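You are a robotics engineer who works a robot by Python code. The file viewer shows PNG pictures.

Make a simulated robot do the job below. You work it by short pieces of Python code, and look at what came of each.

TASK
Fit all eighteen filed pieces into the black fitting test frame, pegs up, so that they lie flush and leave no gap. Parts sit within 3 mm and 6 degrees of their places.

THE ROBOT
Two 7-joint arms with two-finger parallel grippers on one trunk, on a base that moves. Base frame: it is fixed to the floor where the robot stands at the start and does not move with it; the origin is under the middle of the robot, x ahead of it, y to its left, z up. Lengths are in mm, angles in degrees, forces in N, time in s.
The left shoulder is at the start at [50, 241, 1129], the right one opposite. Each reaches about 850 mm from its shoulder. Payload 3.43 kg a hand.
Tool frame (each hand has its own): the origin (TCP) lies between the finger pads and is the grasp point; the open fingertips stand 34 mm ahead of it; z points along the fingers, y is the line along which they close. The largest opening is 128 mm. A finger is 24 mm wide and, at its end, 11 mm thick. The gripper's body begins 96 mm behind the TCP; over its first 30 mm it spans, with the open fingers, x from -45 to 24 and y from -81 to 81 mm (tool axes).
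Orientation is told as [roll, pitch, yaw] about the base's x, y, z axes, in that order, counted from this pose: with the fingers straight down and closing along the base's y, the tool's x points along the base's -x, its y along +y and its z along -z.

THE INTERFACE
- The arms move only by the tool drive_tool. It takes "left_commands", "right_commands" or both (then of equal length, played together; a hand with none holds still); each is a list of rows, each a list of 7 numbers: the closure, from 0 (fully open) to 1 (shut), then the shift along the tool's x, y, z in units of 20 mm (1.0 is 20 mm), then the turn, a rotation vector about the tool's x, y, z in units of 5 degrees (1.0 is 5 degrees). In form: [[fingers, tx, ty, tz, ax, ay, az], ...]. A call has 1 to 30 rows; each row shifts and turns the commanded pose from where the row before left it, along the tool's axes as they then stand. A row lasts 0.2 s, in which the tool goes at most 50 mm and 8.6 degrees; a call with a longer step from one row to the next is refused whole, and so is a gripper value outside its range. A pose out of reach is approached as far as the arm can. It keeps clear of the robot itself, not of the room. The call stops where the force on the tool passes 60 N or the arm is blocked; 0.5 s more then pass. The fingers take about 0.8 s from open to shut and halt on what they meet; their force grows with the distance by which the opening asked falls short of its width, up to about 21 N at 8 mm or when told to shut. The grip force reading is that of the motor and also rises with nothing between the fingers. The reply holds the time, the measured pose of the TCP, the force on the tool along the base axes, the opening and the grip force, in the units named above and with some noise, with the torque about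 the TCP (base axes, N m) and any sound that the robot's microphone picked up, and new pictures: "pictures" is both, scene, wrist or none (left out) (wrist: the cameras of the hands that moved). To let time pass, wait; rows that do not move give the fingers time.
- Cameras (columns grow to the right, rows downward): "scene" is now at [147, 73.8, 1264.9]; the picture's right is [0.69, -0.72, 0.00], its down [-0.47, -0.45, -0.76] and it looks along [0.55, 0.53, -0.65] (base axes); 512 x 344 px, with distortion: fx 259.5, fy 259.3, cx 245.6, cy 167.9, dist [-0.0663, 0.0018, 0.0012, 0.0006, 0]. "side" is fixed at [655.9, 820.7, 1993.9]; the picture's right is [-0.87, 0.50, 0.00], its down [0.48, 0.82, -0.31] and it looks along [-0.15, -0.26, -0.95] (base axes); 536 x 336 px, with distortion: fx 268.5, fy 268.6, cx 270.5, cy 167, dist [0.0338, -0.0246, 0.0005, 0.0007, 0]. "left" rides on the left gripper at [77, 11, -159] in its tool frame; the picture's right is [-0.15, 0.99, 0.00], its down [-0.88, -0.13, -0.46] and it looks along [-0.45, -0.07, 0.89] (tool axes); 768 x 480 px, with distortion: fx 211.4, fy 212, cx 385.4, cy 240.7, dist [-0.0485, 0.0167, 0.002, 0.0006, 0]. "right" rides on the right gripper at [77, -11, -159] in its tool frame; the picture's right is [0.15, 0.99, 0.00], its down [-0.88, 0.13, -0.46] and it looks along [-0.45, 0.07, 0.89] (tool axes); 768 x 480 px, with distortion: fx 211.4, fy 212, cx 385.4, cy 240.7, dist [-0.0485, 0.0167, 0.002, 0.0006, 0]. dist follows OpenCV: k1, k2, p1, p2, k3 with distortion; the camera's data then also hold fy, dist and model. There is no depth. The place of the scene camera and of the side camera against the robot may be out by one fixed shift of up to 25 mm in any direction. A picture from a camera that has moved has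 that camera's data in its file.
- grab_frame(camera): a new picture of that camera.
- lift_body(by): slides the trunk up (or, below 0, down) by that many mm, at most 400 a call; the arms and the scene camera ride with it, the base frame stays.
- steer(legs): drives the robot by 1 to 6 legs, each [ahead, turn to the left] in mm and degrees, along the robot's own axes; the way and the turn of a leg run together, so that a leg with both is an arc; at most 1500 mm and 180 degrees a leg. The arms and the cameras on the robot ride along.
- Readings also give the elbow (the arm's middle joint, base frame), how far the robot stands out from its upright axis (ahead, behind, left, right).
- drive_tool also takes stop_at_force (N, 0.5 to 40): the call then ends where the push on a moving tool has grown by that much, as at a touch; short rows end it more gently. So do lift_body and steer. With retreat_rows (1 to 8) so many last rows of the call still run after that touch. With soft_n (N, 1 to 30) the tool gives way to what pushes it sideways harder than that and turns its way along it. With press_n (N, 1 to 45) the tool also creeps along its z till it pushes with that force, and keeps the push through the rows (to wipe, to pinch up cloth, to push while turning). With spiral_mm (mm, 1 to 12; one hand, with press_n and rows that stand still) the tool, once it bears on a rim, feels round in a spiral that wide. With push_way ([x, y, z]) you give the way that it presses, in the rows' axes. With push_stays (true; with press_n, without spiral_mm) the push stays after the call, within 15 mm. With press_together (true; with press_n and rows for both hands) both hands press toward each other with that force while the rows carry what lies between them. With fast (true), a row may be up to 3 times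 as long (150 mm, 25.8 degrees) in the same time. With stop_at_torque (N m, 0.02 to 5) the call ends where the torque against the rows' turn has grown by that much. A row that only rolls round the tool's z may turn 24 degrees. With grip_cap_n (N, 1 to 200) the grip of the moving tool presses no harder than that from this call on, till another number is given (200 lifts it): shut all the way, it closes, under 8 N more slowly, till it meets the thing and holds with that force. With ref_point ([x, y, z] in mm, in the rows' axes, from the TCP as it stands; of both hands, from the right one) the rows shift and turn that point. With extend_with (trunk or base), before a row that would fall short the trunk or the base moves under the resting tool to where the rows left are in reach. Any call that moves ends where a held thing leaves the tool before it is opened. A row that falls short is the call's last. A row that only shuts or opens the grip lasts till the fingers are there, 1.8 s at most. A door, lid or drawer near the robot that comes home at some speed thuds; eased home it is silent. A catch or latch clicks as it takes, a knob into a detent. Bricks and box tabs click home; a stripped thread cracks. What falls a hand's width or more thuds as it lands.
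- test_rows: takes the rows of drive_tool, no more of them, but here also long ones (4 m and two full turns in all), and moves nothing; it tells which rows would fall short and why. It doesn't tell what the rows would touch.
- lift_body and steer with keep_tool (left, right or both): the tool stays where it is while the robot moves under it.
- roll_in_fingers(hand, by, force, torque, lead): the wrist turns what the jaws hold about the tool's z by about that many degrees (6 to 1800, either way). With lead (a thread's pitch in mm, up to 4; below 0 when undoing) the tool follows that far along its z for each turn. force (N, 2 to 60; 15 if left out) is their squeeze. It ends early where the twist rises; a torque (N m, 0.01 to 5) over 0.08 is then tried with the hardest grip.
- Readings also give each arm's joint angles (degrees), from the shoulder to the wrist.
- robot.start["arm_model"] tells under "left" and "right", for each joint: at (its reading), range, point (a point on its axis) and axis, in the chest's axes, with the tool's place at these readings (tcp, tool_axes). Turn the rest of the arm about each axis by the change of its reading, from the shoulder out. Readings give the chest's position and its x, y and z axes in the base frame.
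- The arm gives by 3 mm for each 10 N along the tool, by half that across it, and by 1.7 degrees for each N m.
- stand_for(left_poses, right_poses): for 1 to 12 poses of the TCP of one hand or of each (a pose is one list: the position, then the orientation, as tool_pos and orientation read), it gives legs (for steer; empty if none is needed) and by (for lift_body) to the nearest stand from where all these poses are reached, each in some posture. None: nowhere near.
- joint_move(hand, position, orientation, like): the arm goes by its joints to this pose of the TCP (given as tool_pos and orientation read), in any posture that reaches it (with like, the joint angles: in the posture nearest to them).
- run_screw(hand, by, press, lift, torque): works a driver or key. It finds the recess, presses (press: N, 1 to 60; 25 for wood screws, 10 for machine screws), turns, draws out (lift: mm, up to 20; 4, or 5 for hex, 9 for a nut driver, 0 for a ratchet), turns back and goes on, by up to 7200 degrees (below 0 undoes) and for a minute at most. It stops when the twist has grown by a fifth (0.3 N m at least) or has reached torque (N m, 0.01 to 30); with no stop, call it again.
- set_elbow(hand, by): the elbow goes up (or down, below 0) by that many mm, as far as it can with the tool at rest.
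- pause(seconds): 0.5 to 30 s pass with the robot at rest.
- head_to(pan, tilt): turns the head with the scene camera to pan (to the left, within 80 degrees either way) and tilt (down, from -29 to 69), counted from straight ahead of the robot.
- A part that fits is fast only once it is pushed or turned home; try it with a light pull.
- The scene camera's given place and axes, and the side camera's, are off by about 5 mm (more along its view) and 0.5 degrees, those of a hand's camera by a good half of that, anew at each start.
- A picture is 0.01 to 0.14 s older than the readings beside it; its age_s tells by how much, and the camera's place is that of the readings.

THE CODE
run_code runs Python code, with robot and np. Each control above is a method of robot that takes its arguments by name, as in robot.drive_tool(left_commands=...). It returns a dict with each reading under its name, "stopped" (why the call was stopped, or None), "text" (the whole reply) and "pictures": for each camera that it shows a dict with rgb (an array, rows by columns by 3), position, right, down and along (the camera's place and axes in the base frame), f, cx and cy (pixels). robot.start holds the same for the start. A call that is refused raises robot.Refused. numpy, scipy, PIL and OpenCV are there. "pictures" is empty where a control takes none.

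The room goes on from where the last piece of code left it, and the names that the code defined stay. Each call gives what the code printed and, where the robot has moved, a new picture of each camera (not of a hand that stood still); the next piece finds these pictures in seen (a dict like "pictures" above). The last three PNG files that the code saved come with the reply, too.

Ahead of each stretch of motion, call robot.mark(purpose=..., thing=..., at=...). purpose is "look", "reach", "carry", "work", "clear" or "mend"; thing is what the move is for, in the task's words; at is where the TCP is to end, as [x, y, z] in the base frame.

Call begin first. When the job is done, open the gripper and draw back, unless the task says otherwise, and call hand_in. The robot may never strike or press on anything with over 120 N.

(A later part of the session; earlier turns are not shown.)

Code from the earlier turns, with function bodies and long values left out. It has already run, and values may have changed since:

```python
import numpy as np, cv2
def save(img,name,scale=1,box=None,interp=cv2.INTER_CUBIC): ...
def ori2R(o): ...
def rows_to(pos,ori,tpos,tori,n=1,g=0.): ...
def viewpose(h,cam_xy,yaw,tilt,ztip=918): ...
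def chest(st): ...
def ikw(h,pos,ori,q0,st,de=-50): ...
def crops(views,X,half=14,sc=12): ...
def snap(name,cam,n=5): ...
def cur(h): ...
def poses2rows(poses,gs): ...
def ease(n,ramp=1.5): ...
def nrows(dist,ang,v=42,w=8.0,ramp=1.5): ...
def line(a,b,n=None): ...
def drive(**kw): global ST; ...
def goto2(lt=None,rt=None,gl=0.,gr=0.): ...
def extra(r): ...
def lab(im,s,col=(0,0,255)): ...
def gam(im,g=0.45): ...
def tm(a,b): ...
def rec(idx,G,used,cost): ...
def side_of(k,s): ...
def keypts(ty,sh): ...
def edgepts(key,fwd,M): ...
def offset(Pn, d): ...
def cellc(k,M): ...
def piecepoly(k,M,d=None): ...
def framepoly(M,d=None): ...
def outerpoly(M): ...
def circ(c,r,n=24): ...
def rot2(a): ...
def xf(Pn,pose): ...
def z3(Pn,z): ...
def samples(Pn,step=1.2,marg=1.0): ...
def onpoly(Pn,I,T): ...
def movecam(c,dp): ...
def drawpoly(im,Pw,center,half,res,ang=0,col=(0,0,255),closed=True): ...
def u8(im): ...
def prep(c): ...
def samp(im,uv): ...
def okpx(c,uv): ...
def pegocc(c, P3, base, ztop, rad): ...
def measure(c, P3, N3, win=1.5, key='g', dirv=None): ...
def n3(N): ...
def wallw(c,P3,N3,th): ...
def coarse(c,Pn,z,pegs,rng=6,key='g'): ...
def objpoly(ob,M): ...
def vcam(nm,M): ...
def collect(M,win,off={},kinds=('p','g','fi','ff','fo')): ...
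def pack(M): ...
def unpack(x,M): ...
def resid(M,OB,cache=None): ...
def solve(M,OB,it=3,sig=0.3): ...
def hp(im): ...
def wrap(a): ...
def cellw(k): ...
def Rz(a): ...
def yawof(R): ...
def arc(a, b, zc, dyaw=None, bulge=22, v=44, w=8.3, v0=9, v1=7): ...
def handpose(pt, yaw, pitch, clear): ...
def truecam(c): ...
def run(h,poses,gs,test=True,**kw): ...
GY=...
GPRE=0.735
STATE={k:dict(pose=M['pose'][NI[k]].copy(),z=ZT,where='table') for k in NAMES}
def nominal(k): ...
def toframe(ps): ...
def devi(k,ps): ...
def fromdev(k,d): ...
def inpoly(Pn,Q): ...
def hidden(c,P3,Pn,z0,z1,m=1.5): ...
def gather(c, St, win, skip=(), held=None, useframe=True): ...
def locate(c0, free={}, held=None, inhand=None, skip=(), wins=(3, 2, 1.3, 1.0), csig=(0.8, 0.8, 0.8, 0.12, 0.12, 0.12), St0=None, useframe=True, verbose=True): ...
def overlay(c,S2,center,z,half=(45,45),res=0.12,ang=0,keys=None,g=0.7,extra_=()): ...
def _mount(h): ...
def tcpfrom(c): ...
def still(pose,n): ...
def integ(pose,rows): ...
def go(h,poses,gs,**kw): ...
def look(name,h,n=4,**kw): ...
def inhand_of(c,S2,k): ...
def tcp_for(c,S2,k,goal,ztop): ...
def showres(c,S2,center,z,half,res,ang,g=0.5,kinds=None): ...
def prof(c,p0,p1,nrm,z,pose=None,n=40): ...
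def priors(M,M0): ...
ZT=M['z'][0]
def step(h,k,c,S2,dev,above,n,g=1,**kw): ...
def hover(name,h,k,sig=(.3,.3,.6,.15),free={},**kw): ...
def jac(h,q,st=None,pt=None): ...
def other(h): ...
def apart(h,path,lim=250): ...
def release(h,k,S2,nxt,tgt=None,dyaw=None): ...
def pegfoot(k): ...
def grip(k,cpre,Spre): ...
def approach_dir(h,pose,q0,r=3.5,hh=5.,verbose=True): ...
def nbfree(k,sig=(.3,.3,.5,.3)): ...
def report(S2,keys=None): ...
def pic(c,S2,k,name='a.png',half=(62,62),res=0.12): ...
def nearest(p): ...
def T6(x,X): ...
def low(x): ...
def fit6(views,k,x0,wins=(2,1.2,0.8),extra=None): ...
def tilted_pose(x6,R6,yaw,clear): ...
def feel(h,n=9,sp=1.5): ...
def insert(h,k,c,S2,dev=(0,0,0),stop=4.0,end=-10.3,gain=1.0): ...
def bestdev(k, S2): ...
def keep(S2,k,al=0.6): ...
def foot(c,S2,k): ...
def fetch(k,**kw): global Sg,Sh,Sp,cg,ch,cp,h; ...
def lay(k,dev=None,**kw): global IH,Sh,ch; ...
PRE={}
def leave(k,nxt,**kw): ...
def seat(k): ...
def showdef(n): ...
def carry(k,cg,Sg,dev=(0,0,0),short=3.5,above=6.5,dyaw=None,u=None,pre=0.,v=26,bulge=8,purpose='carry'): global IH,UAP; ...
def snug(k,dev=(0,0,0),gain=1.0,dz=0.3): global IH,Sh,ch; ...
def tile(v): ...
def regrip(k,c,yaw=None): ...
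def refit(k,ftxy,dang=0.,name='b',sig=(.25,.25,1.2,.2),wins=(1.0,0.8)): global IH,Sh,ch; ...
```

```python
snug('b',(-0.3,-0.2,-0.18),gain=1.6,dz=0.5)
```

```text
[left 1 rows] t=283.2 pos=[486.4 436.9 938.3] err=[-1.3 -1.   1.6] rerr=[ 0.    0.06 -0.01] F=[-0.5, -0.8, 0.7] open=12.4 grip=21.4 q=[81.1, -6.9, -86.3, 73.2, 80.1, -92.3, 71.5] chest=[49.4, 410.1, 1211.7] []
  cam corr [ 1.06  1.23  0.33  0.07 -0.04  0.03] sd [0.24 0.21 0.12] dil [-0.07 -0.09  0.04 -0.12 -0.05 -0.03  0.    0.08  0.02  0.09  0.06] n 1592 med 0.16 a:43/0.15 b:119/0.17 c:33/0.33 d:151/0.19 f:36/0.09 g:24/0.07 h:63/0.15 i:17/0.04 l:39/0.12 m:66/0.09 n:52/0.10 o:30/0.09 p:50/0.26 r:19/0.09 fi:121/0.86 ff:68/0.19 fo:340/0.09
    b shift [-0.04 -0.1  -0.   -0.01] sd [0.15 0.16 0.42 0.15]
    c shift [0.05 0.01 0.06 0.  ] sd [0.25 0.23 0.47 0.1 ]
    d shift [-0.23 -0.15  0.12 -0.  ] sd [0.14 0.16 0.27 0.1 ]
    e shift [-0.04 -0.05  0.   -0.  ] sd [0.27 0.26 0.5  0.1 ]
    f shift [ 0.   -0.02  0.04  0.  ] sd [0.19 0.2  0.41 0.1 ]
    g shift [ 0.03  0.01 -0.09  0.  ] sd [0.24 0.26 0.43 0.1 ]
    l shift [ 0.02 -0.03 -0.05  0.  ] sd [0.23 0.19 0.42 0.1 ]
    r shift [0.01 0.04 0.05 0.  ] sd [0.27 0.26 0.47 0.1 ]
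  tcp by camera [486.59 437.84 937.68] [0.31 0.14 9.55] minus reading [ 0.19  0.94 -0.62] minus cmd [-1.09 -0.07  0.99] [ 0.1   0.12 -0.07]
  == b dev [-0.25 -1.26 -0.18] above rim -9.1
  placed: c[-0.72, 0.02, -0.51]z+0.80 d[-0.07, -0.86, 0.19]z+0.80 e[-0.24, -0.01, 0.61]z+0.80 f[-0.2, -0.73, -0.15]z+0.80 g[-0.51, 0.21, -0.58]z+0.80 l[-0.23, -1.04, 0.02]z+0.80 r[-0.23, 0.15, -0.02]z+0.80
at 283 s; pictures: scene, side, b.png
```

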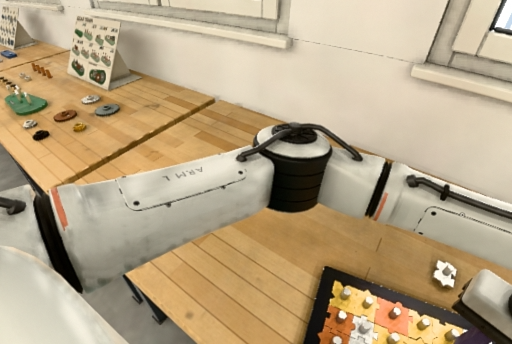

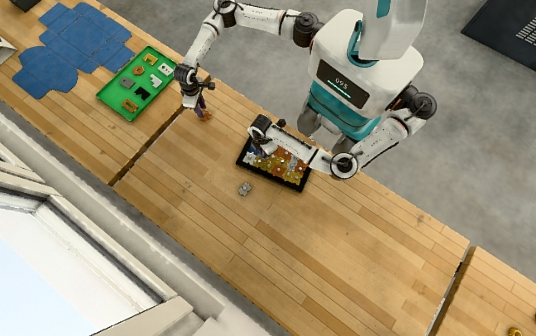

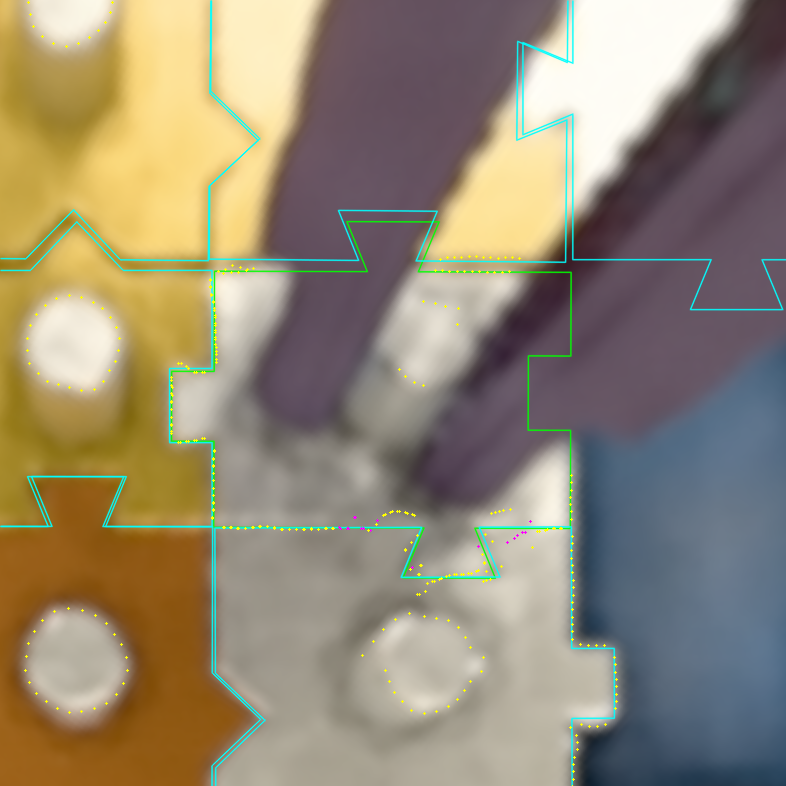

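```python
snug('b',(-0.3,-0.2,-0.18),gain=1.5,dz=0.0)
```

```text
[left 1 rows] t=283.6 pos=[488.7 437.3 935.7] err=[ 0.1 -1.6 -1.2] rerr=[-0.04  0.13 -0.1 ] F=[-2.2, -0.4, 1.5] open=12.4 grip=20.7 q=[81.0, -6.9, -86.2, 72.8, 80.1, -92.2, 71.1] chest=[49.1, 410.0, 1211.7] []
  cam corr [-0.03  0.24  0.59  0.02  0.04 -0.07] sd [0.24 0.2  0.12] dil [-0.06  0.21  0.09 -0.13  0.03  0.03  0.    0.08  0.04  0.17  0.09] n 1594 med 0.16 a:43/0.13 b:118/0.30 c:34/0.19 d:152/0.16 f:36/0.15 g:25/0.08 h:62/0.15 i:17/0.08 l:39/0.33 m:66/0.07 n:52/0.06 o:30/0.07 p:50/0.20 r:21/0.19 fi:122/0.72 ff:69/0.15 fo:337/0.09
    b shift [0.09 0.05 0.18 0.01] sd [0.15 0.16 0.44 0.15]
    c shift [ 0.06 -0.03 -0.    0.  ] sd [0.24 0.24 0.46 0.1 ]
    d shift [-0.07 -0.1  -0.22 -0.  ] sd [0.12 0.14 0.25 0.1 ]
    e shift [-0.08 -0.03  0.   -0.  ] sd [0.25 0.25 0.5  0.1 ]
    f shift [0.   0.05 0.   0.  ] sd [0.19 0.2  0.37 0.1 ]
    g shift [ 0.04  0.05 -0.06  0.  ] sd [0.24 0.25 0.42 0.1 ]
    l shift [ 0.17 -0.01 -0.07  0.01] sd [0.25 0.23 0.44 0.1 ]
    r shift [0.02 0.1  0.12 0.  ] sd [0.27 0.26 0.47 0.1 ]
  tcp by camera [487.75 438.41 937.77] [0.18 0.22 9.5 ] minus reading [-0.95  1.11  2.07] minus cmd [-0.89 -0.47  0.83] [-0.06  0.14 -0.1 ]
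  == b dev [ 0.03  0.04 -0.04] above rim -9.0
  placed: c[-0.67, 0.02, -0.53]z+0.80 d[-0.02, -0.86, -0.08]z+0.80 e[-0.27, -0.06, 0.61]z+0.80 f[-0.24, -0.7, -0.16]z+0.80 g[-0.52, 0.26, -0.61]z+0.80 l[-0.13, -0.91, -0.03]z+0.81 r[-0.29, 0.22, 0.08]z+0.80
at 284 s; pictures: scene, side, b.png
```

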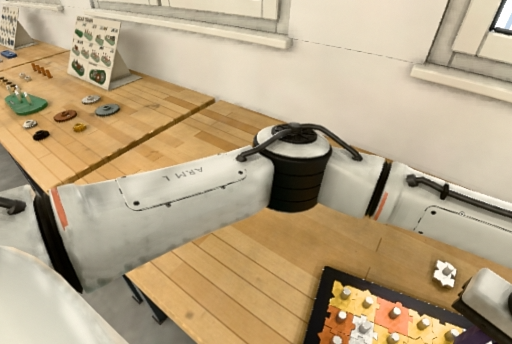

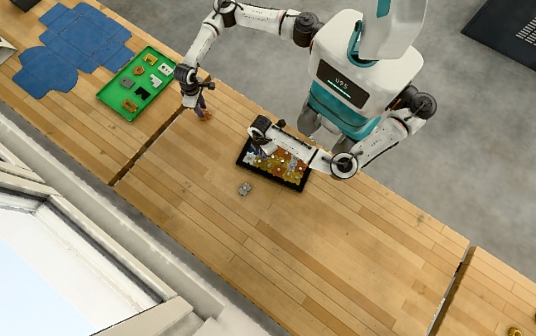

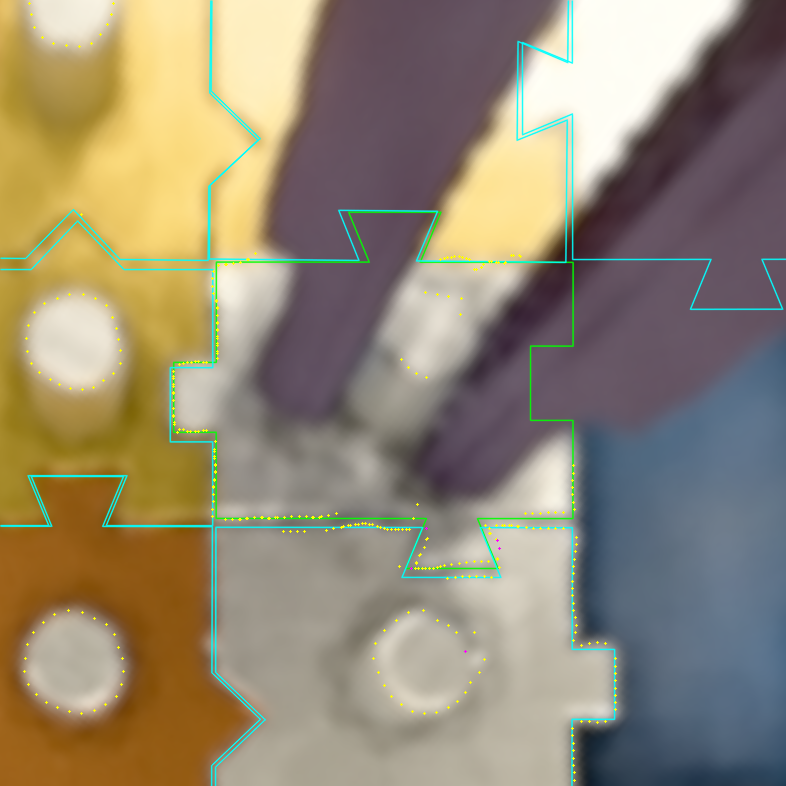

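```python
_g=GPRE; GPRE=0.0
try: leave('b',None,tgt=(np.array([390.,790.,1000.]),ori2R([0,0,9.5])))
finally: GPRE=_g
PRE['q']=look('q_pre2','right',free={'q':(1,1,2,.01)}); foot(*PRE['q'],'q')
c_,S_=PRE['q']; save(overlay(c_,S_,S_['q']['pose'][:2],ZT,(45,45),0.1,ang=S_['q']['pose'][2],keys=['q']),'b.png')
fetch('q')
```

```text
[left 1 rows] t=284.7 pos=[489.3 439.1 936.5] err=[ 0.9  0.3 -0.6] rerr=[-0.11 -0.02 -0.08] F=[0.5, -1.0, 0.0] open=21.4 grip=0.0 q=[80.9, -6.7, -86.2, 72.9, 80.0, -92.1, 71.1] chest=[49.3, 410.1, 1211.7] []
[left 13 rows] t=287.6 pos=[392.5 789.1 996.9] err=[ 2.5 -0.9 -3.1] rerr=[-0.08 -0.12 -0.  ] F=[0.3, 0.2, -0.5] open=127.5 grip=0.0 q=[82.1, 54.6, -76.3, 107.7, 87.8, -98.2, 44.3] chest=[49.7, 410.0, 1212.6] []
  cam corr [-0.35  0.11 -0.1   0.01  0.03 -0.  ] sd [0.66 0.65 0.76] dil [0.   0.   0.   0.04] n 157 med 0.42 q:133/0.45
    q shift [ 0.55 -0.18  0.22  0.  ] sd [0.71 0.69 0.6  0.01]
  tcp by camera [633.02 129.09 948.01] [ -0.08  -0.02 -40.11] minus reading [-0.28 -0.31  0.11] minus cmd [ 2.07 -1.35  0.62] [-0.07  0.08 -0.1 ]
  peg foot in tool axes [ 2.14  0.   56.73]
[right 5 rows] t=289.4 pos=[631.1 129.5 927.2] err=[ 0.2 -0.4 -0.8] rerr=[-0.14 -0.01  0.11] F=[0.3, -0.2, 0.1] open=12.5 grip=20.9 q=[82.5, 68.3, -88.8, 87.5, -92.6, 84.2, -103.0] chest=[49.7, 409.9, 1212.6] []
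  cam corr [-0.15  0.1   0.26  0.01  0.    0.  ] sd [0.75 0.75 0.76] dil [ 0.    0.    0.   -0.39] n 119 med 0.17 q:108/0.15
    q shift [ 0.96 -0.61 -0.12 -0.  ] sd [0.87 0.85 0.48 0.01]
  tcp by camera [631.41 128.48 927.1 ] [ -0.06   0.04 -40.16] minus reading [ 0.31 -1.02 -0.1 ] minus cmd [ 2.04 -2.41 -0.42] [-0.08  0.12 -0.12]
  peg foot in tool axes [ 0.13  1.61 35.81]
  approach [0.5  0.87] frame axes [-0.4   0.92] q [ 92.  43. -97. 115. -91.  84.  24.] dq [-0.54 -0.67 -0.31 -0.79 -0.55 -0.49] margin [ 41.3   2.3  14.3   2.3  15.  575.1] dz [-0.1  -0.01 -0.07 -0.02 -0.13 -0.1 ]
[right 16 rows] t=293.0 pos=[482.6 374.8 951.8] err=[1.4 1.  1. ] rerr=[-0.02  0.05 -0.13] F=[-0.8, -0.3, -1.5] open=12.5 grip=20.8 q=[85.3, 43.9, -88.9, 115.2, -94.0, 89.5, 23.7] chest=[50.4, 409.7, 1210.8] []
  cam corr [-0.65  0.42  1.86 -0.03 -0.03 -0.07] sd [0.28 0.3  0.16] dil [ 0.29 -0.06 -0.   -0.04 -0.02  0.11  0.14  0.11] n 1270 med 0.18 a:43/0.09 b:41/0.15 c:53/0.26 d:47/0.07 f:36/0.13 g:34/0.39 h:59/0.20 n:12/0.35 p:50/0.15 q:100/0.33 r:143/0.09 fi:35/0.15 ff:27/0.55 fo:274/0.11
    q shift [-0.42  0.23  0.18 -0.01] sd [0.17 0.29 0.53 0.2 ]
    b shift [ 0.05  0.2  -0.1  -0.  ] sd [0.23 0.24 0.45 0.15]
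    d shift [-0.04  0.07 -0.23  0.  ] sd [0.26 0.23 0.38 0.15]
    f shift [ 0.06 -0.06  0.03 -0.  ] sd [0.26 0.25 0.46 0.15]
    r shift [-0.24 -0.01 -0.21  0.  ] sd [0.12 0.14 0.23 0.15]
  tcp by camera [481.73 375.9  951.36] [   0.06    0.09 -114.93] minus reading [-0.87  1.1  -0.44] minus cmd [0.56 2.14 0.58] [-0.01 -0.13 -0.15]
  == q dev [-0.76 -0.72  0.02] above rim 6.58
  placed: b[-0.1, 0.2, -0.14]z+0.80 d[-0.12, -0.81, -0.22]z+0.80 f[-0.14, -0.7, -0.13]z+0.80 r[-0.39, -0.02, -0.17]z+0.80
  peg foot in tool axes [ 0.16  1.13 35.82]
  aim [-0.05 -0.32  0.  ]
at 293 s; pictures: scene, right, left, side, b.png, a.png
```

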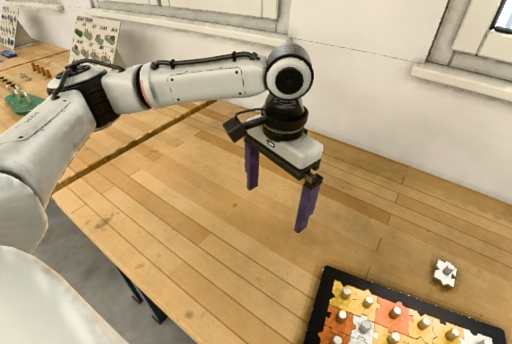

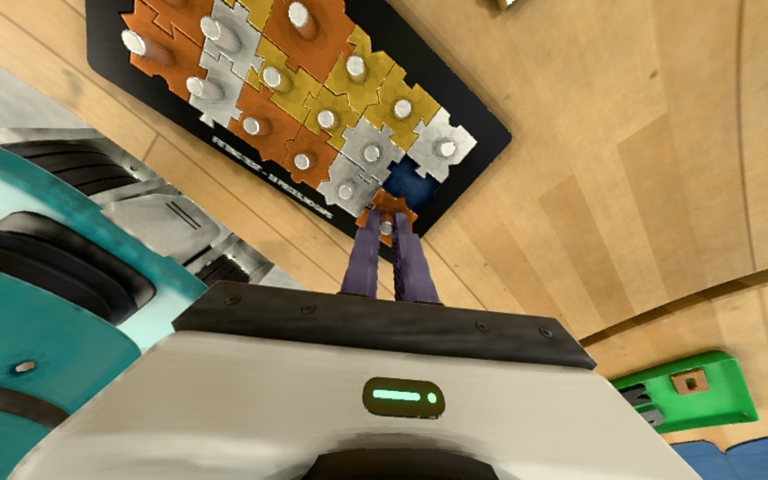

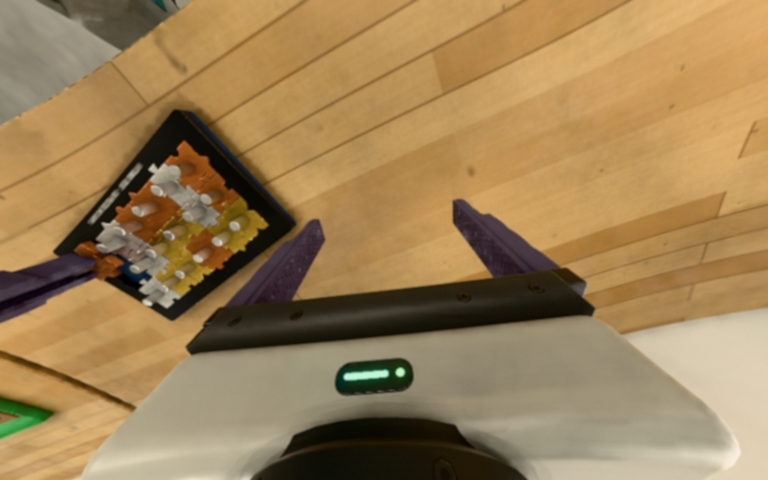

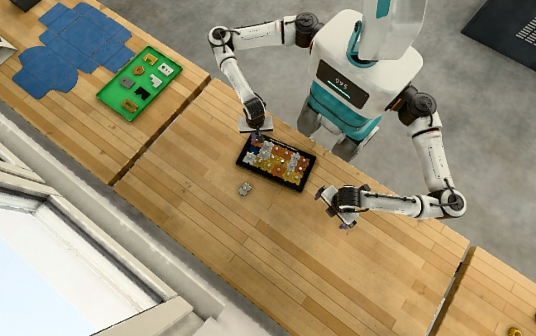

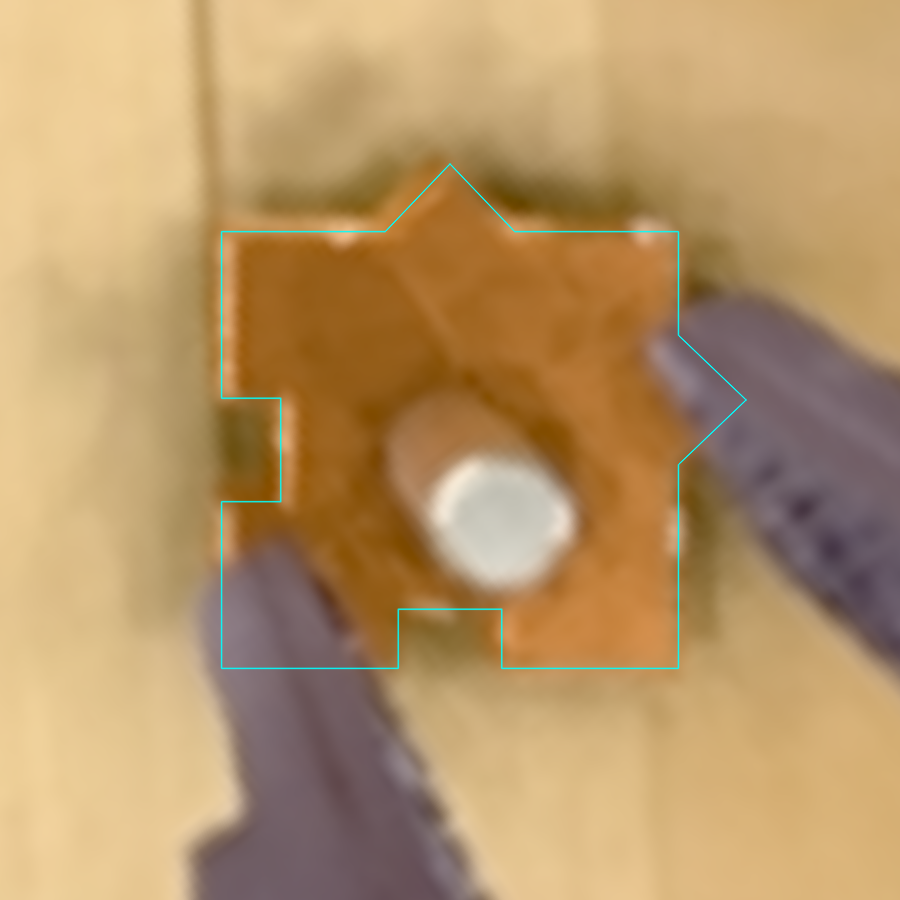

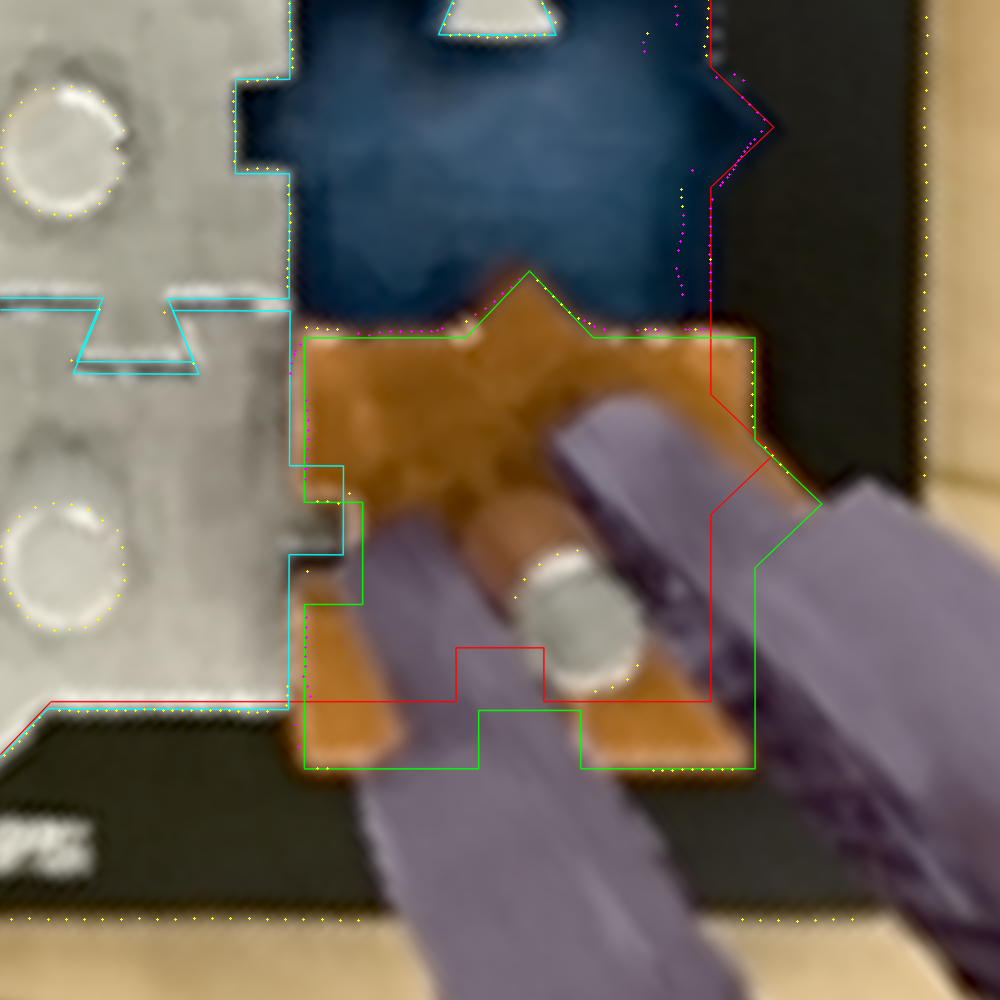

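```python
print(lay('q',dev=(0.1,-0.2,0),stop=8))
```

```text
insert: correction [ 0.86  0.52 -0.02] from 6.58
[right 12 rows] t=295.7 pos=[483.2 372.8 937.4] err=[ 0.5 -2.7  2.9] rerr=[-0.09  0.    0.25] F=[0.2, 0.5, 3.5] open=12.5 grip=20.9 q=[83.7, 44.0, -89.8, 114.8, -95.9, 88.1, 23.2] chest=[50.1, 409.8, 1210.9] []
  cam corr [-1.58  0.32  0.74 -0.03  0.02 -0.07] sd [0.27 0.29 0.14] dil [ 0.39 -0.05 -0.01  0.13  0.06 -0.1   0.09  0.08] n 1245 med 0.17 a:43/0.14 b:42/0.08 c:53/0.22 d:84/0.08 f:36/0.09 g:34/0.46 h:45/0.14 p:50/0.09 q:102/0.45 r:143/0.10 fi:33/0.24 ff:24/2.90 fo:260/0.11
    q shift [-0.05  0.28  0.07 -0.03] sd [0.14 0.18 0.44 0.15]
    b shift [ 0.14  0.07 -0.03 -0.  ] sd [0.19 0.19 0.38 0.1 ]
    d shift [-0.16  0.02 -0.01  0.  ] sd [0.14 0.2  0.28 0.1 ]
    f shift [ 0.04 -0.02  0.13 -0.  ] sd [0.22 0.2  0.39 0.1 ]
    r shift [ 0.05 -0.06  0.07  0.01] sd [0.11 0.13 0.21 0.1 ]
  tcp by camera [482.86 374.71 936.07] [   0.04    0.05 -114.81] minus reading [-0.34  1.91 -1.33] minus cmd [0.64 0.79 2.03] [-0.02 -0.06  0.02]
  == q dev [ 0.6  -0.42  0.21] above rim -8.74
  placed: b[-0.01, 0.29, -0.13]z+0.80 d[-0.2, -0.93, -0.14]z+0.80 f[-0.14, -0.69, -0.01]z+0.80 r[-0.26, 0.07, -0.03]z+0.81
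-8.741821082541378
at 296 s; pictures: scene, right, side, b.png
```

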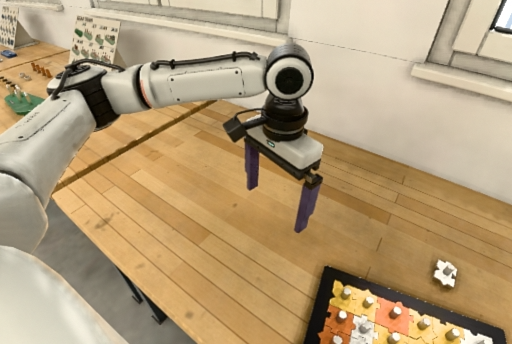

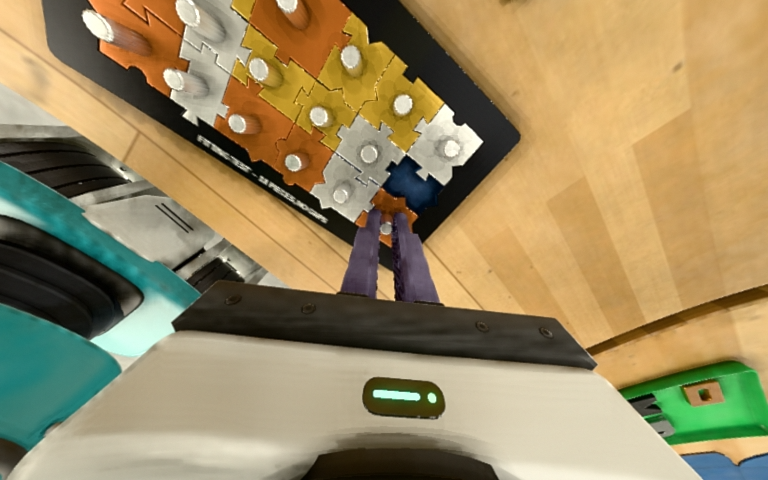

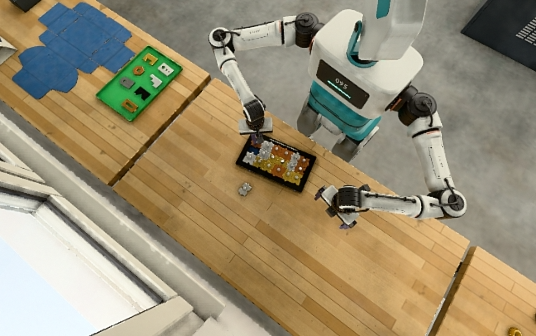

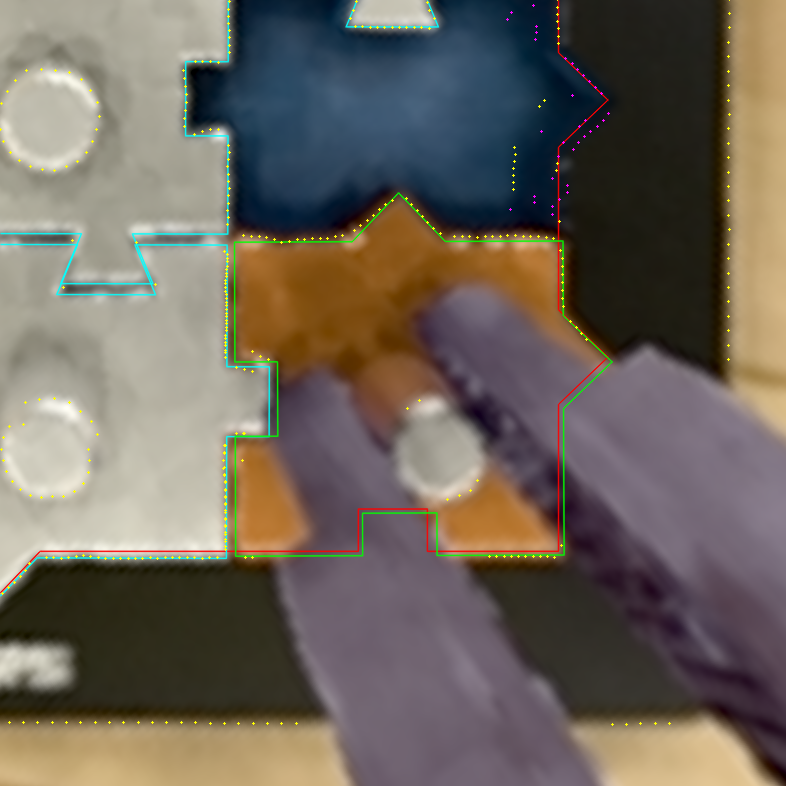

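```python
GY['k']=(-118,0)
leave('q','k')
c_,S_=PRE['k']; save(overlay(c_,S_,S_['k']['pose'][:2],ZT,(45,45),0.1,ang=S_['k']['pose'][2],keys=['k']),'b.png')
fetch('k')
```

```text
[right 1 rows] t=296.9 pos=[483.1 372.8 937.6] err=[ 0.7 -1.3  3. ] rerr=[-0.09 -0.08  0.13] F=[0.5, -0.2, 0.3] open=21.4 grip=0.0 q=[83.7, 44.0, -89.8, 114.8, -95.9, 88.1, 23.3] chest=[50.3, 409.7, 1210.8] []
[right 10 rows] t=299.3 pos=[631.8 531.1 949.9] err=[ 0.1 -2.   2.6] rerr=[-0.05 -0.09  0.  ] F=[0.1, -0.2, -0.4] open=34.3 grip=0.1 q=[86.3, 5.8, -87.9, 49.3, -94.0, 88.9, -0.9] chest=[50.3, 409.7, 1210.8] []
  cam corr [-0.02  0.61 -0.06  0.06  0.03  0.02] sd [0.45 0.48 0.5 ] dil [0.55 0.   0.   0.14] n 527 med 0.18 c:9/0.09 g:34/0.25 h:10/0.25 i:32/0.17 k:118/0.18 m:66/0.11 n:52/0.11 o:30/0.15 fo:56/0.10
    k shift [ 0.38  0.38 -0.35  0.  ] sd [0.41 0.34 0.43 0.01]
  tcp by camera [631.72 531.71 947.94] [  -0.04    0.06 -118.08] minus reading [-0.08  0.61 -1.96] minus cmd [-0.02 -1.39  0.66] [ 0.08  0.01 -0.08]
  peg foot in tool axes [ 1.69 -0.44 56.66]
[right 5 rows] t=301.4 pos=[630.8 533.5 928.1] err=[-0.7 -0.3  0.1] rerr=[ 0.04 -0.14 -0.02] F=[0.7, 0.2, -0.2] open=12.4 grip=21.2 q=[84.5, 5.1, -88.6, 48.2, -94.8, 87.0, -1.1] chest=[50.3, 409.7, 1210.8] []
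  cam corr [-0.45  0.68  0.49  0.04  0.11 -0.03] sd [0.51 0.47 0.52] dil [0.55 0.   0.   0.16] n 384 med 0.18 g:34/0.22 i:21/0.28 k:86/0.18 m:66/0.17 n:52/0.14 o:30/0.10 fo:37/0.18
    k shift [-0.36  0.35  0.38  0.  ] sd [0.49 0.37 0.49 0.01]
  tcp by camera [631.04 534.25 927.19] [  -0.01    0.15 -118.12] minus reading [ 0.24  0.75 -0.91] minus cmd [-0.47 -0.59 -0.3 ] [ 0.19 -0.06 -0.1 ]
  peg foot in tool axes [-0.12  0.83 35.91]
  approach [0.57 0.82] frame axes [-0.32  0.95] q [ 89.  39. -93. 105. -92.  87. -81.] dq [-0.49 -0.62 -0.29 -0.86 -0.48 -0.48] margin [132.2   2.2  26.3   2.3  21.5  94.2] dz [-0.1  -0.01 -0.06 -0.01 -0.1  -0.1 ]
STOPPED stopped in row 9 (right hand): the held thing left the tool; the commanded pose is now the measured one
[right 18 rows] t=303.5 pos=[598.3 495.9 982.3] err=[83.8 99.7 31.4] rerr=[ -0.06  -0.34 -72.6 ] F=[0.6, 0.7, 0.0] open=0.0 grip=15.9 q=[89.0, 16.6, -86.8, 69.6, -92.2, 92.4, -22.8] chest=[50.3, 409.9, 1210.8] ['stopped in row 9 (right hand): the held thing left the tool; the commanded pose is now the measured one']
Traceback (most recent call last):
  File "code108", line 4, in <module>
    fetch('k')
    ~~~~~^^^^^
AssertionError
at 303 s; pictures: scene, right, side, b.png
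```

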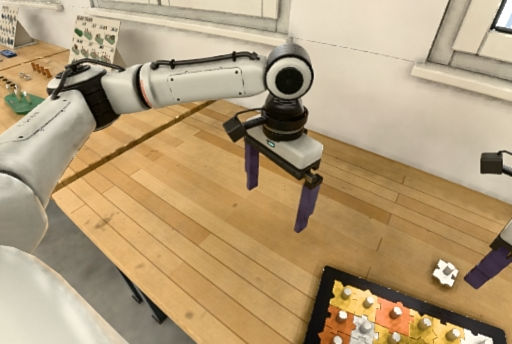

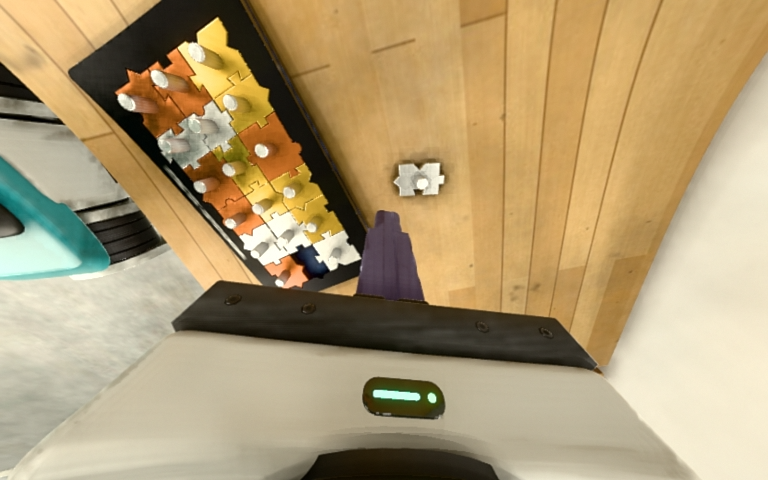

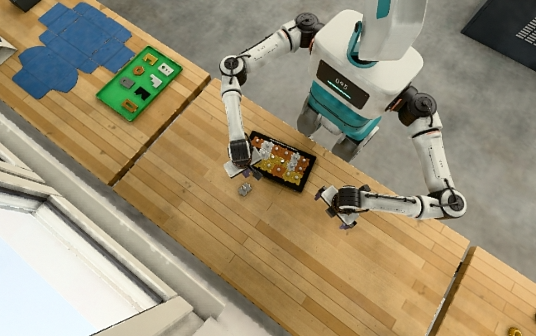

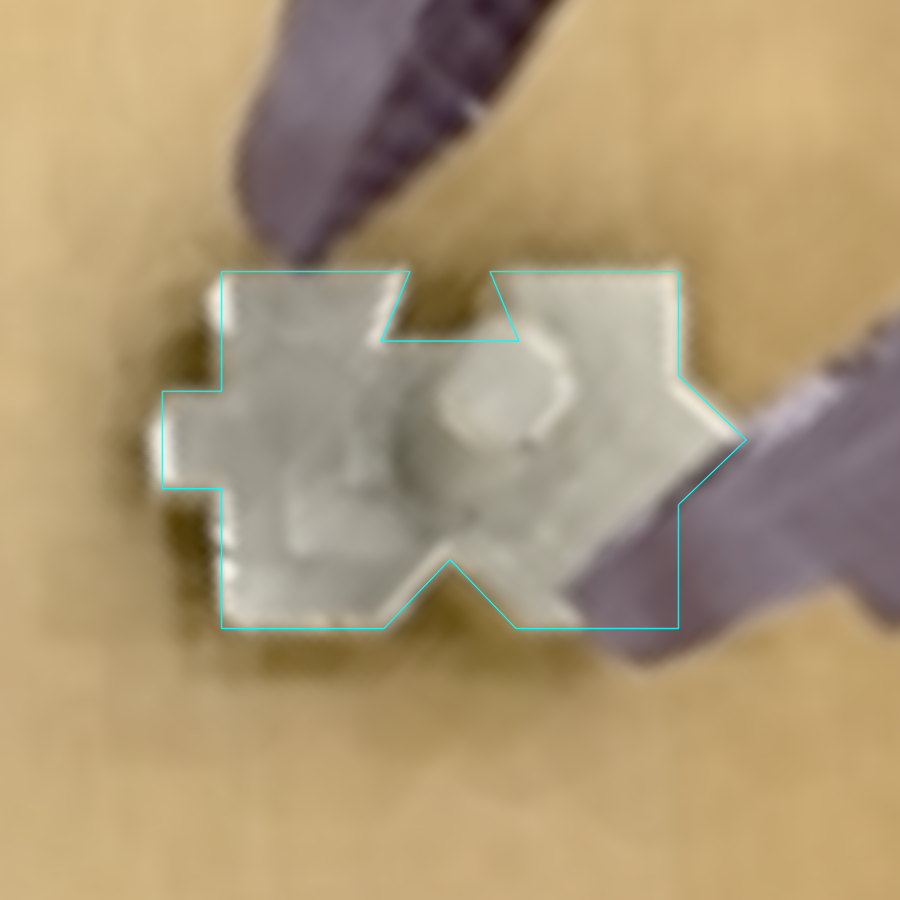

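```python
c=snap('k_fall','right',4); c['closed']=True; prep(c)
STATE['k']['where']='table'; k0=STATE['k']['pose'].copy()
ct,S2=locate(c,St0={k:v for k,v in STATE.items() if k!='k'})
S2['k']=dict(STATE['k']); print(k0)
save(overlay(ct,S2,k0[:2],ZT,(50,50),0.125,keys=['k']),'a.png')
```

```text
cam corr [-1.54  1.45  0.05 -0.11 -0.01  0.05] sd [0.23 0.32 0.19] dil [ 0.41  0.3  -0.03] n 1325 med 0.19 a:27/0.16 b:39/0.05 c:53/0.20 d:31/0.08 f:17/0.17 g:34/0.12 h:55/0.30 i:34/0.18 m:72/0.13 n:52/0.19 o:30/0.11 p:34/0.15 q:74/0.21 r:128/0.13 fi:36/0.37 ff:19/0.35 fo:198/0.10
[ 631.76  533.84 -157.7 ]
at 303 s; pictures: a.png
```

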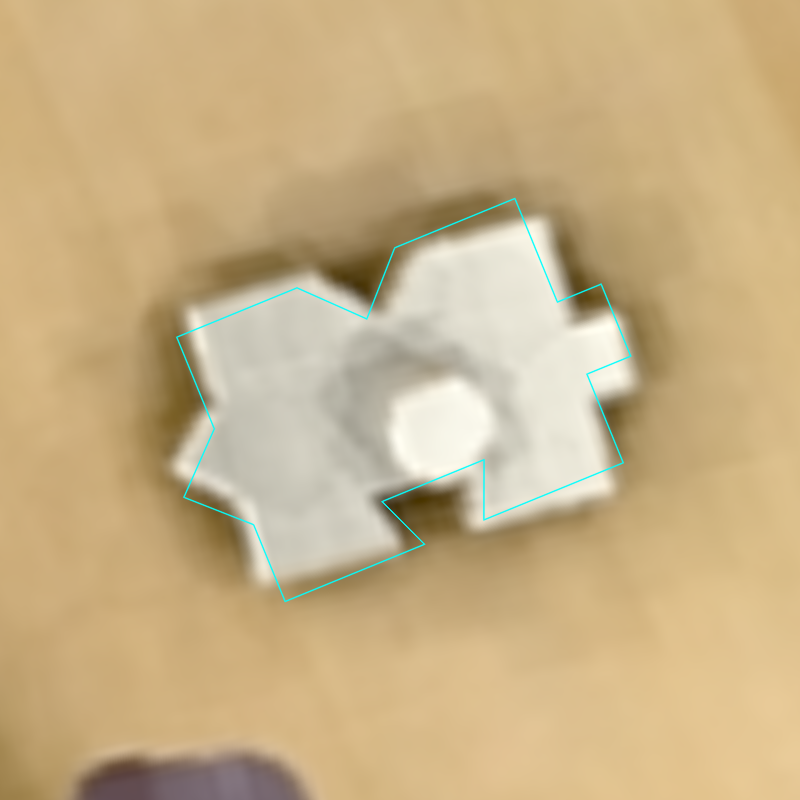

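```python
STATE['k'].update(pose=k0+[0.1,0.1,-8.3],z=ZT,where='table')
regrip('k',c,yaw=-112)
fetch('k')
```

```text
cam corr [-1.53  1.46  0.03 -0.11 -0.01  0.05] sd [0.23 0.32 0.19] dil [ 0.41  0.3  -0.03  0.08] n 1505 med 0.18 a:27/0.16 b:39/0.05 c:53/0.19 d:31/0.08 f:17/0.17 g:34/0.12 h:55/0.29 i:34/0.18 k:156/0.16 m:72/0.13 n:52/0.19 o:30/0.11 p:34/0.15 q:74/0.21 r:128/0.13 fi:36/0.37 ff:19/0.35 fo:198/0.10
    k shift [ 0.09 -0.14  0.84  0.  ] sd [0.2  0.19 0.39 0.01]
{'pose': array([ 631.95,  533.8 , -165.17]), 'z': np.float64(891.2824295006309), 'where': 'table'}
[right 6 rows] t=305.0 pos=[633.8 531.  948.3] err=[ 1.8 -2.8  1. ] rerr=[-0.09  0.04  0.2 ] F=[0.1, 0.9, 0.1] open=34.3 grip=0.0 q=[86.4, 5.2, -88.0, 48.2, -93.9, 89.0, -7.6] chest=[50.4, 409.7, 1210.8] []
  cam corr [-0.29  1.23  0.59  0.07  0.13 -0.06] sd [0.36 0.46 0.43] dil [0.66 0.   0.   0.14] n 608 med 0.16 c:26/0.14 g:34/0.15 h:24/0.21 i:32/0.16 k:113/0.11 m:66/0.19 n:52/0.09 o:30/0.17 fo:59/0.09
    k shift [ 0.02  0.24 -0.31  0.  ] sd [0.35 0.29 0.46 0.01]
  tcp by camera [633.24 532.66 947.98] [  -0.08   -0.08 -111.89] minus reading [-0.56  1.66 -0.32] minus cmd [ 1.29 -1.14  0.7 ] [-0.04  0.1   0.11]
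  peg foot in tool axes [ 0.89 -1.62 56.7 ]
[right 5 rows] t=306.8 pos=[630.7 533.4 927.3] err=[-0.6 -0.9 -0.7] rerr=[-0.09  0.04  0.09] F=[-1.2, 0.5, -0.6] open=12.5 grip=21.0 q=[84.6, 4.8, -88.7, 47.7, -94.7, 87.1, -7.7] chest=[50.2, 409.7, 1210.8] []
  cam corr [-0.27  0.7  -0.31  0.03  0.03 -0.01] sd [0.39 0.46 0.43] dil [0.73 0.   0.   0.15] n 461 med 0.21 c:14/0.19 g:34/0.23 i:29/0.24 k:87/0.20 m:67/0.21 n:52/0.16 o:30/0.10 fo:42/0.18
    k shift [ 0.03 -0.01  0.66  0.  ] sd [0.39 0.34 0.56 0.01]
  tcp by camera [631.49 535.   927.59] [   0.02   -0.07 -111.76] minus reading [0.79 1.6  0.29] minus cmd [ 1.11 -0.18  0.14] [-0.11  0.08  0.21]
  peg foot in tool axes [-0.66  0.82 36.31]
  approach [0.57 0.82] frame axes [-0.32  0.95] q [ 89.  39. -93. 106. -92.  87. -95.] dq [-0.49 -0.62 -0.29 -0.86 -0.48 -0.48] margin [126.1   2.2  26.3   2.3  21.6  86.8] dz [-0.1  -0.01 -0.06 -0.01 -0.1  -0.1 ]
[right 18 rows] t=310.8 pos=[514.2 392.  952.2] err=[ 0.2 -4.2  0.9] rerr=[ 0.08 -0.03 -0.17] F=[0.0, 0.1, -2.6] open=12.5 grip=20.9 q=[84.9, 39.9, -87.8, 106.7, -94.2, 90.0, -94.7] chest=[50.4, 409.8, 1210.8] []
  cam corr [-1.22  0.32  0.02 -0.08 -0.17 -0.05] sd [0.25 0.22 0.18] dil [ 0.16  0.    0.    0.07 -0.05  0.09 -0.06  0.    0.04  0.03] n 1392 med 0.17 a:43/0.16 b:30/0.12 c:43/0.07 d:48/0.11 f:36/0.23 g:26/0.08 h:41/0.28 i:16/0.11 k:78/0.12 m:62/0.10 n:52/0.08 o:30/0.06 p:50/0.37 q:85/0.10 r:17/0.09 fo:344/0.13
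    k shift [ 0.1  -0.02 -0.39  0.01] sd [0.21 0.2  0.58 0.2 ]
    b shift [-0.04  0.12 -0.06  0.  ] sd [0.3  0.25 0.47 0.15]
    c shift [0.03 0.04 0.08 0.  ] sd [0.3  0.29 0.44 0.15]
    d shift [0.18 0.03 0.09 0.  ] sd [0.23 0.24 0.45 0.15]
    l shift [ 0.13  0.09 -0.    0.01] sd [0.34 0.33 0.6  0.15]
    q shift [-0.31  0.11 -0.25 -0.01] sd [0.17 0.21 0.35 0.15]
    r shift [ 0.06  0.07 -0.13  0.01] sd [0.32 0.31 0.51 0.15]
  tcp by camera [513.06 392.12 951.66] [ 0.01 -0.18 -0.99] minus reading [-1.14  0.12 -0.54] minus cmd [-0.97 -4.04  0.39] [-0.01 -0.11 -0.26]
  == k dev [ 3.62 -5.41 -0.65] above rim 6.4
  placed: b[-0.15, 0.27, -0.18]z+0.80 c[-0.7, 0.06, -0.46]z+0.80 d[-0.08, -0.72, -0.04]z+0.80 l[-0.17, -0.8, 0.0]z+0.81 q[0.33, -0.6, -0.04]z+0.79 r[-0.31, 0.16, -0.19]z+0.81
  peg foot in tool axes [-0.76  0.8  36.3 ]
  aim [ 0.01 -0.13  0.  ]
at 311 s; pictures: scene, right, side, a.png
```

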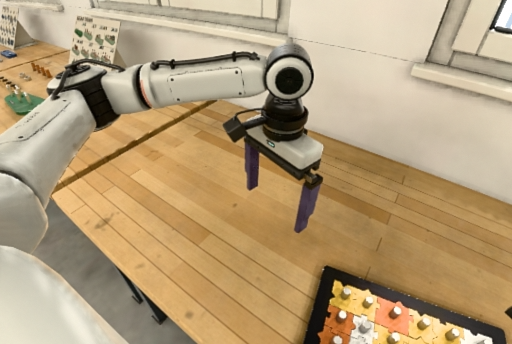

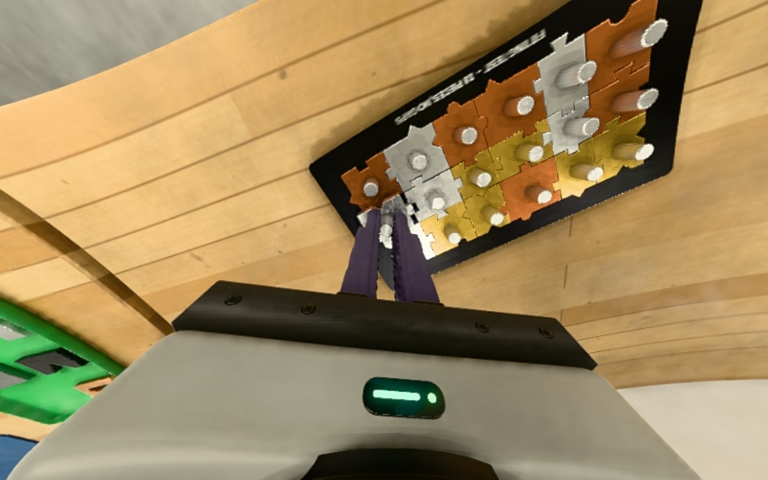

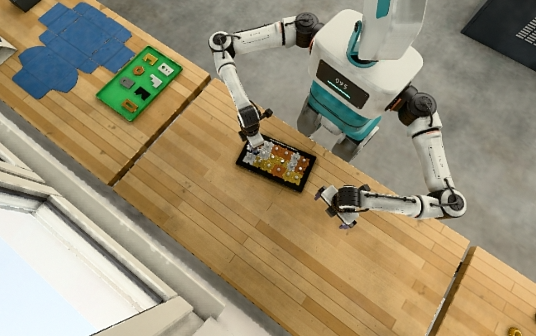

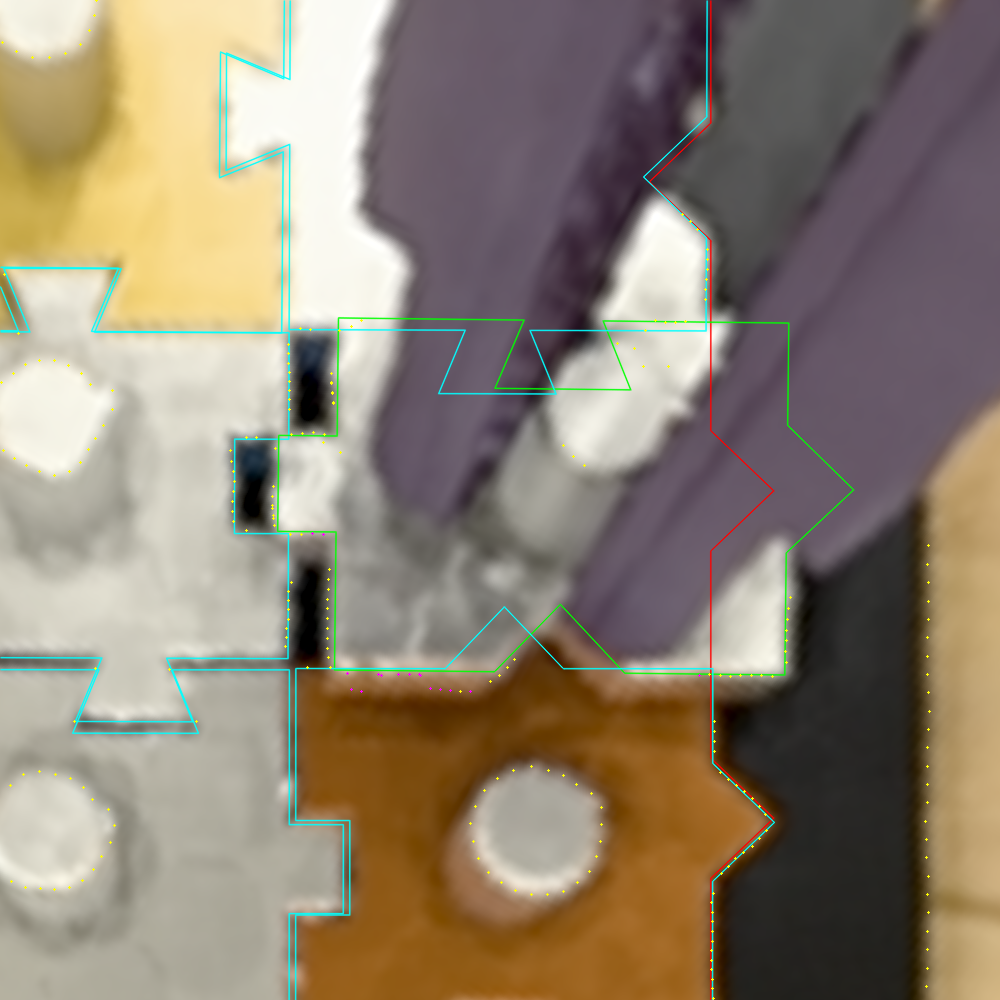

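```python
print(lay('k',dev=(0.0,-0.1,0),stop=7))
```

```text
insert: correction [-3.62  5.31  0.65] from 6.4
STOPPED stopped in row 9 (right hand): the force on the tool changed by as much as was asked; the commanded pose now lies on the row's line, as far along as the tool got
[right 12 rows] t=313.1 pos=[515.4 399.4 945.5] err=[ 0.2  1.2 10.5] rerr=[-0.01 -0.02 -0.06] F=[-1.1, -0.6, -0.1] open=12.5 grip=20.9 q=[84.3, 38.3, -88.1, 105.1, -94.9, 89.5, -95.2] chest=[50.1, 409.6, 1210.7] ["stopped in row 9 (right hand): the force on the tool changed by as much as was asked; the commanded pose now lies on the row's line, as far along as the tool got"]
  cam corr [-2.3   0.21  0.54 -0.07 -0.08 -0.02] sd [0.24 0.21 0.17] dil [ 0.18  0.    0.    0.02  0.    0.07 -0.04  0.   -0.    0.07] n 1364 med 0.17 a:43/0.17 c:43/0.08 d:48/0.13 f:36/0.29 g:27/0.05 h:32/0.31 i:15/0.18 k:80/0.21 m:61/0.11 n:52/0.10 o:30/0.08 p:50/0.54 q:94/0.07 r:28/0.11 fo:334/0.14
    k shift [ 0.04 -0.01  0.01  0.01] sd [0.18 0.17 0.49 0.15]
    b shift [ 0.   -0.01 -0.   -0.  ] sd [0.29 0.28 0.5  0.1 ]
    c shift [0.02 0.03 0.1  0.  ] sd [0.25 0.24 0.39 0.1 ]
    d shift [0.14 0.01 0.07 0.  ] sd [0.2  0.21 0.4  0.1 ]
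    l shift [ 0.07  0.05 -0.    0.  ] sd [0.28 0.27 0.5  0.1 ]
    q shift [-0.09  0.08  0.01 -0.  ] sd [0.15 0.16 0.3  0.1 ]
    r shift [ 0.02 -0.07 -0.08  0.  ] sd [0.26 0.25 0.44 0.1 ]
  tcp by camera [515.5  399.79 945.23] [ 0.01 -0.22 -0.47] minus reading [ 0.1   0.39 -0.27] minus cmd [-0.41 -1.42 10.56] [-0.02 -0.12 -0.33]
  == k dev [-1.08  1.12 -0.12] above rim -0.02
  placed: b[-0.09, 0.25, -0.16]z+0.80 c[-0.71, 0.08, -0.39]z+0.80 d[-0.03, -0.67, -0.01]z+0.80 l[-0.18, -0.78, 0.0]z+0.80 q[0.32, -0.55, 0.07]z+0.80 r[-0.23, 0.09, -0.21]z+0.80
-0.022068270259296696
at 313 s; pictures: scene, right, side, b.png
```

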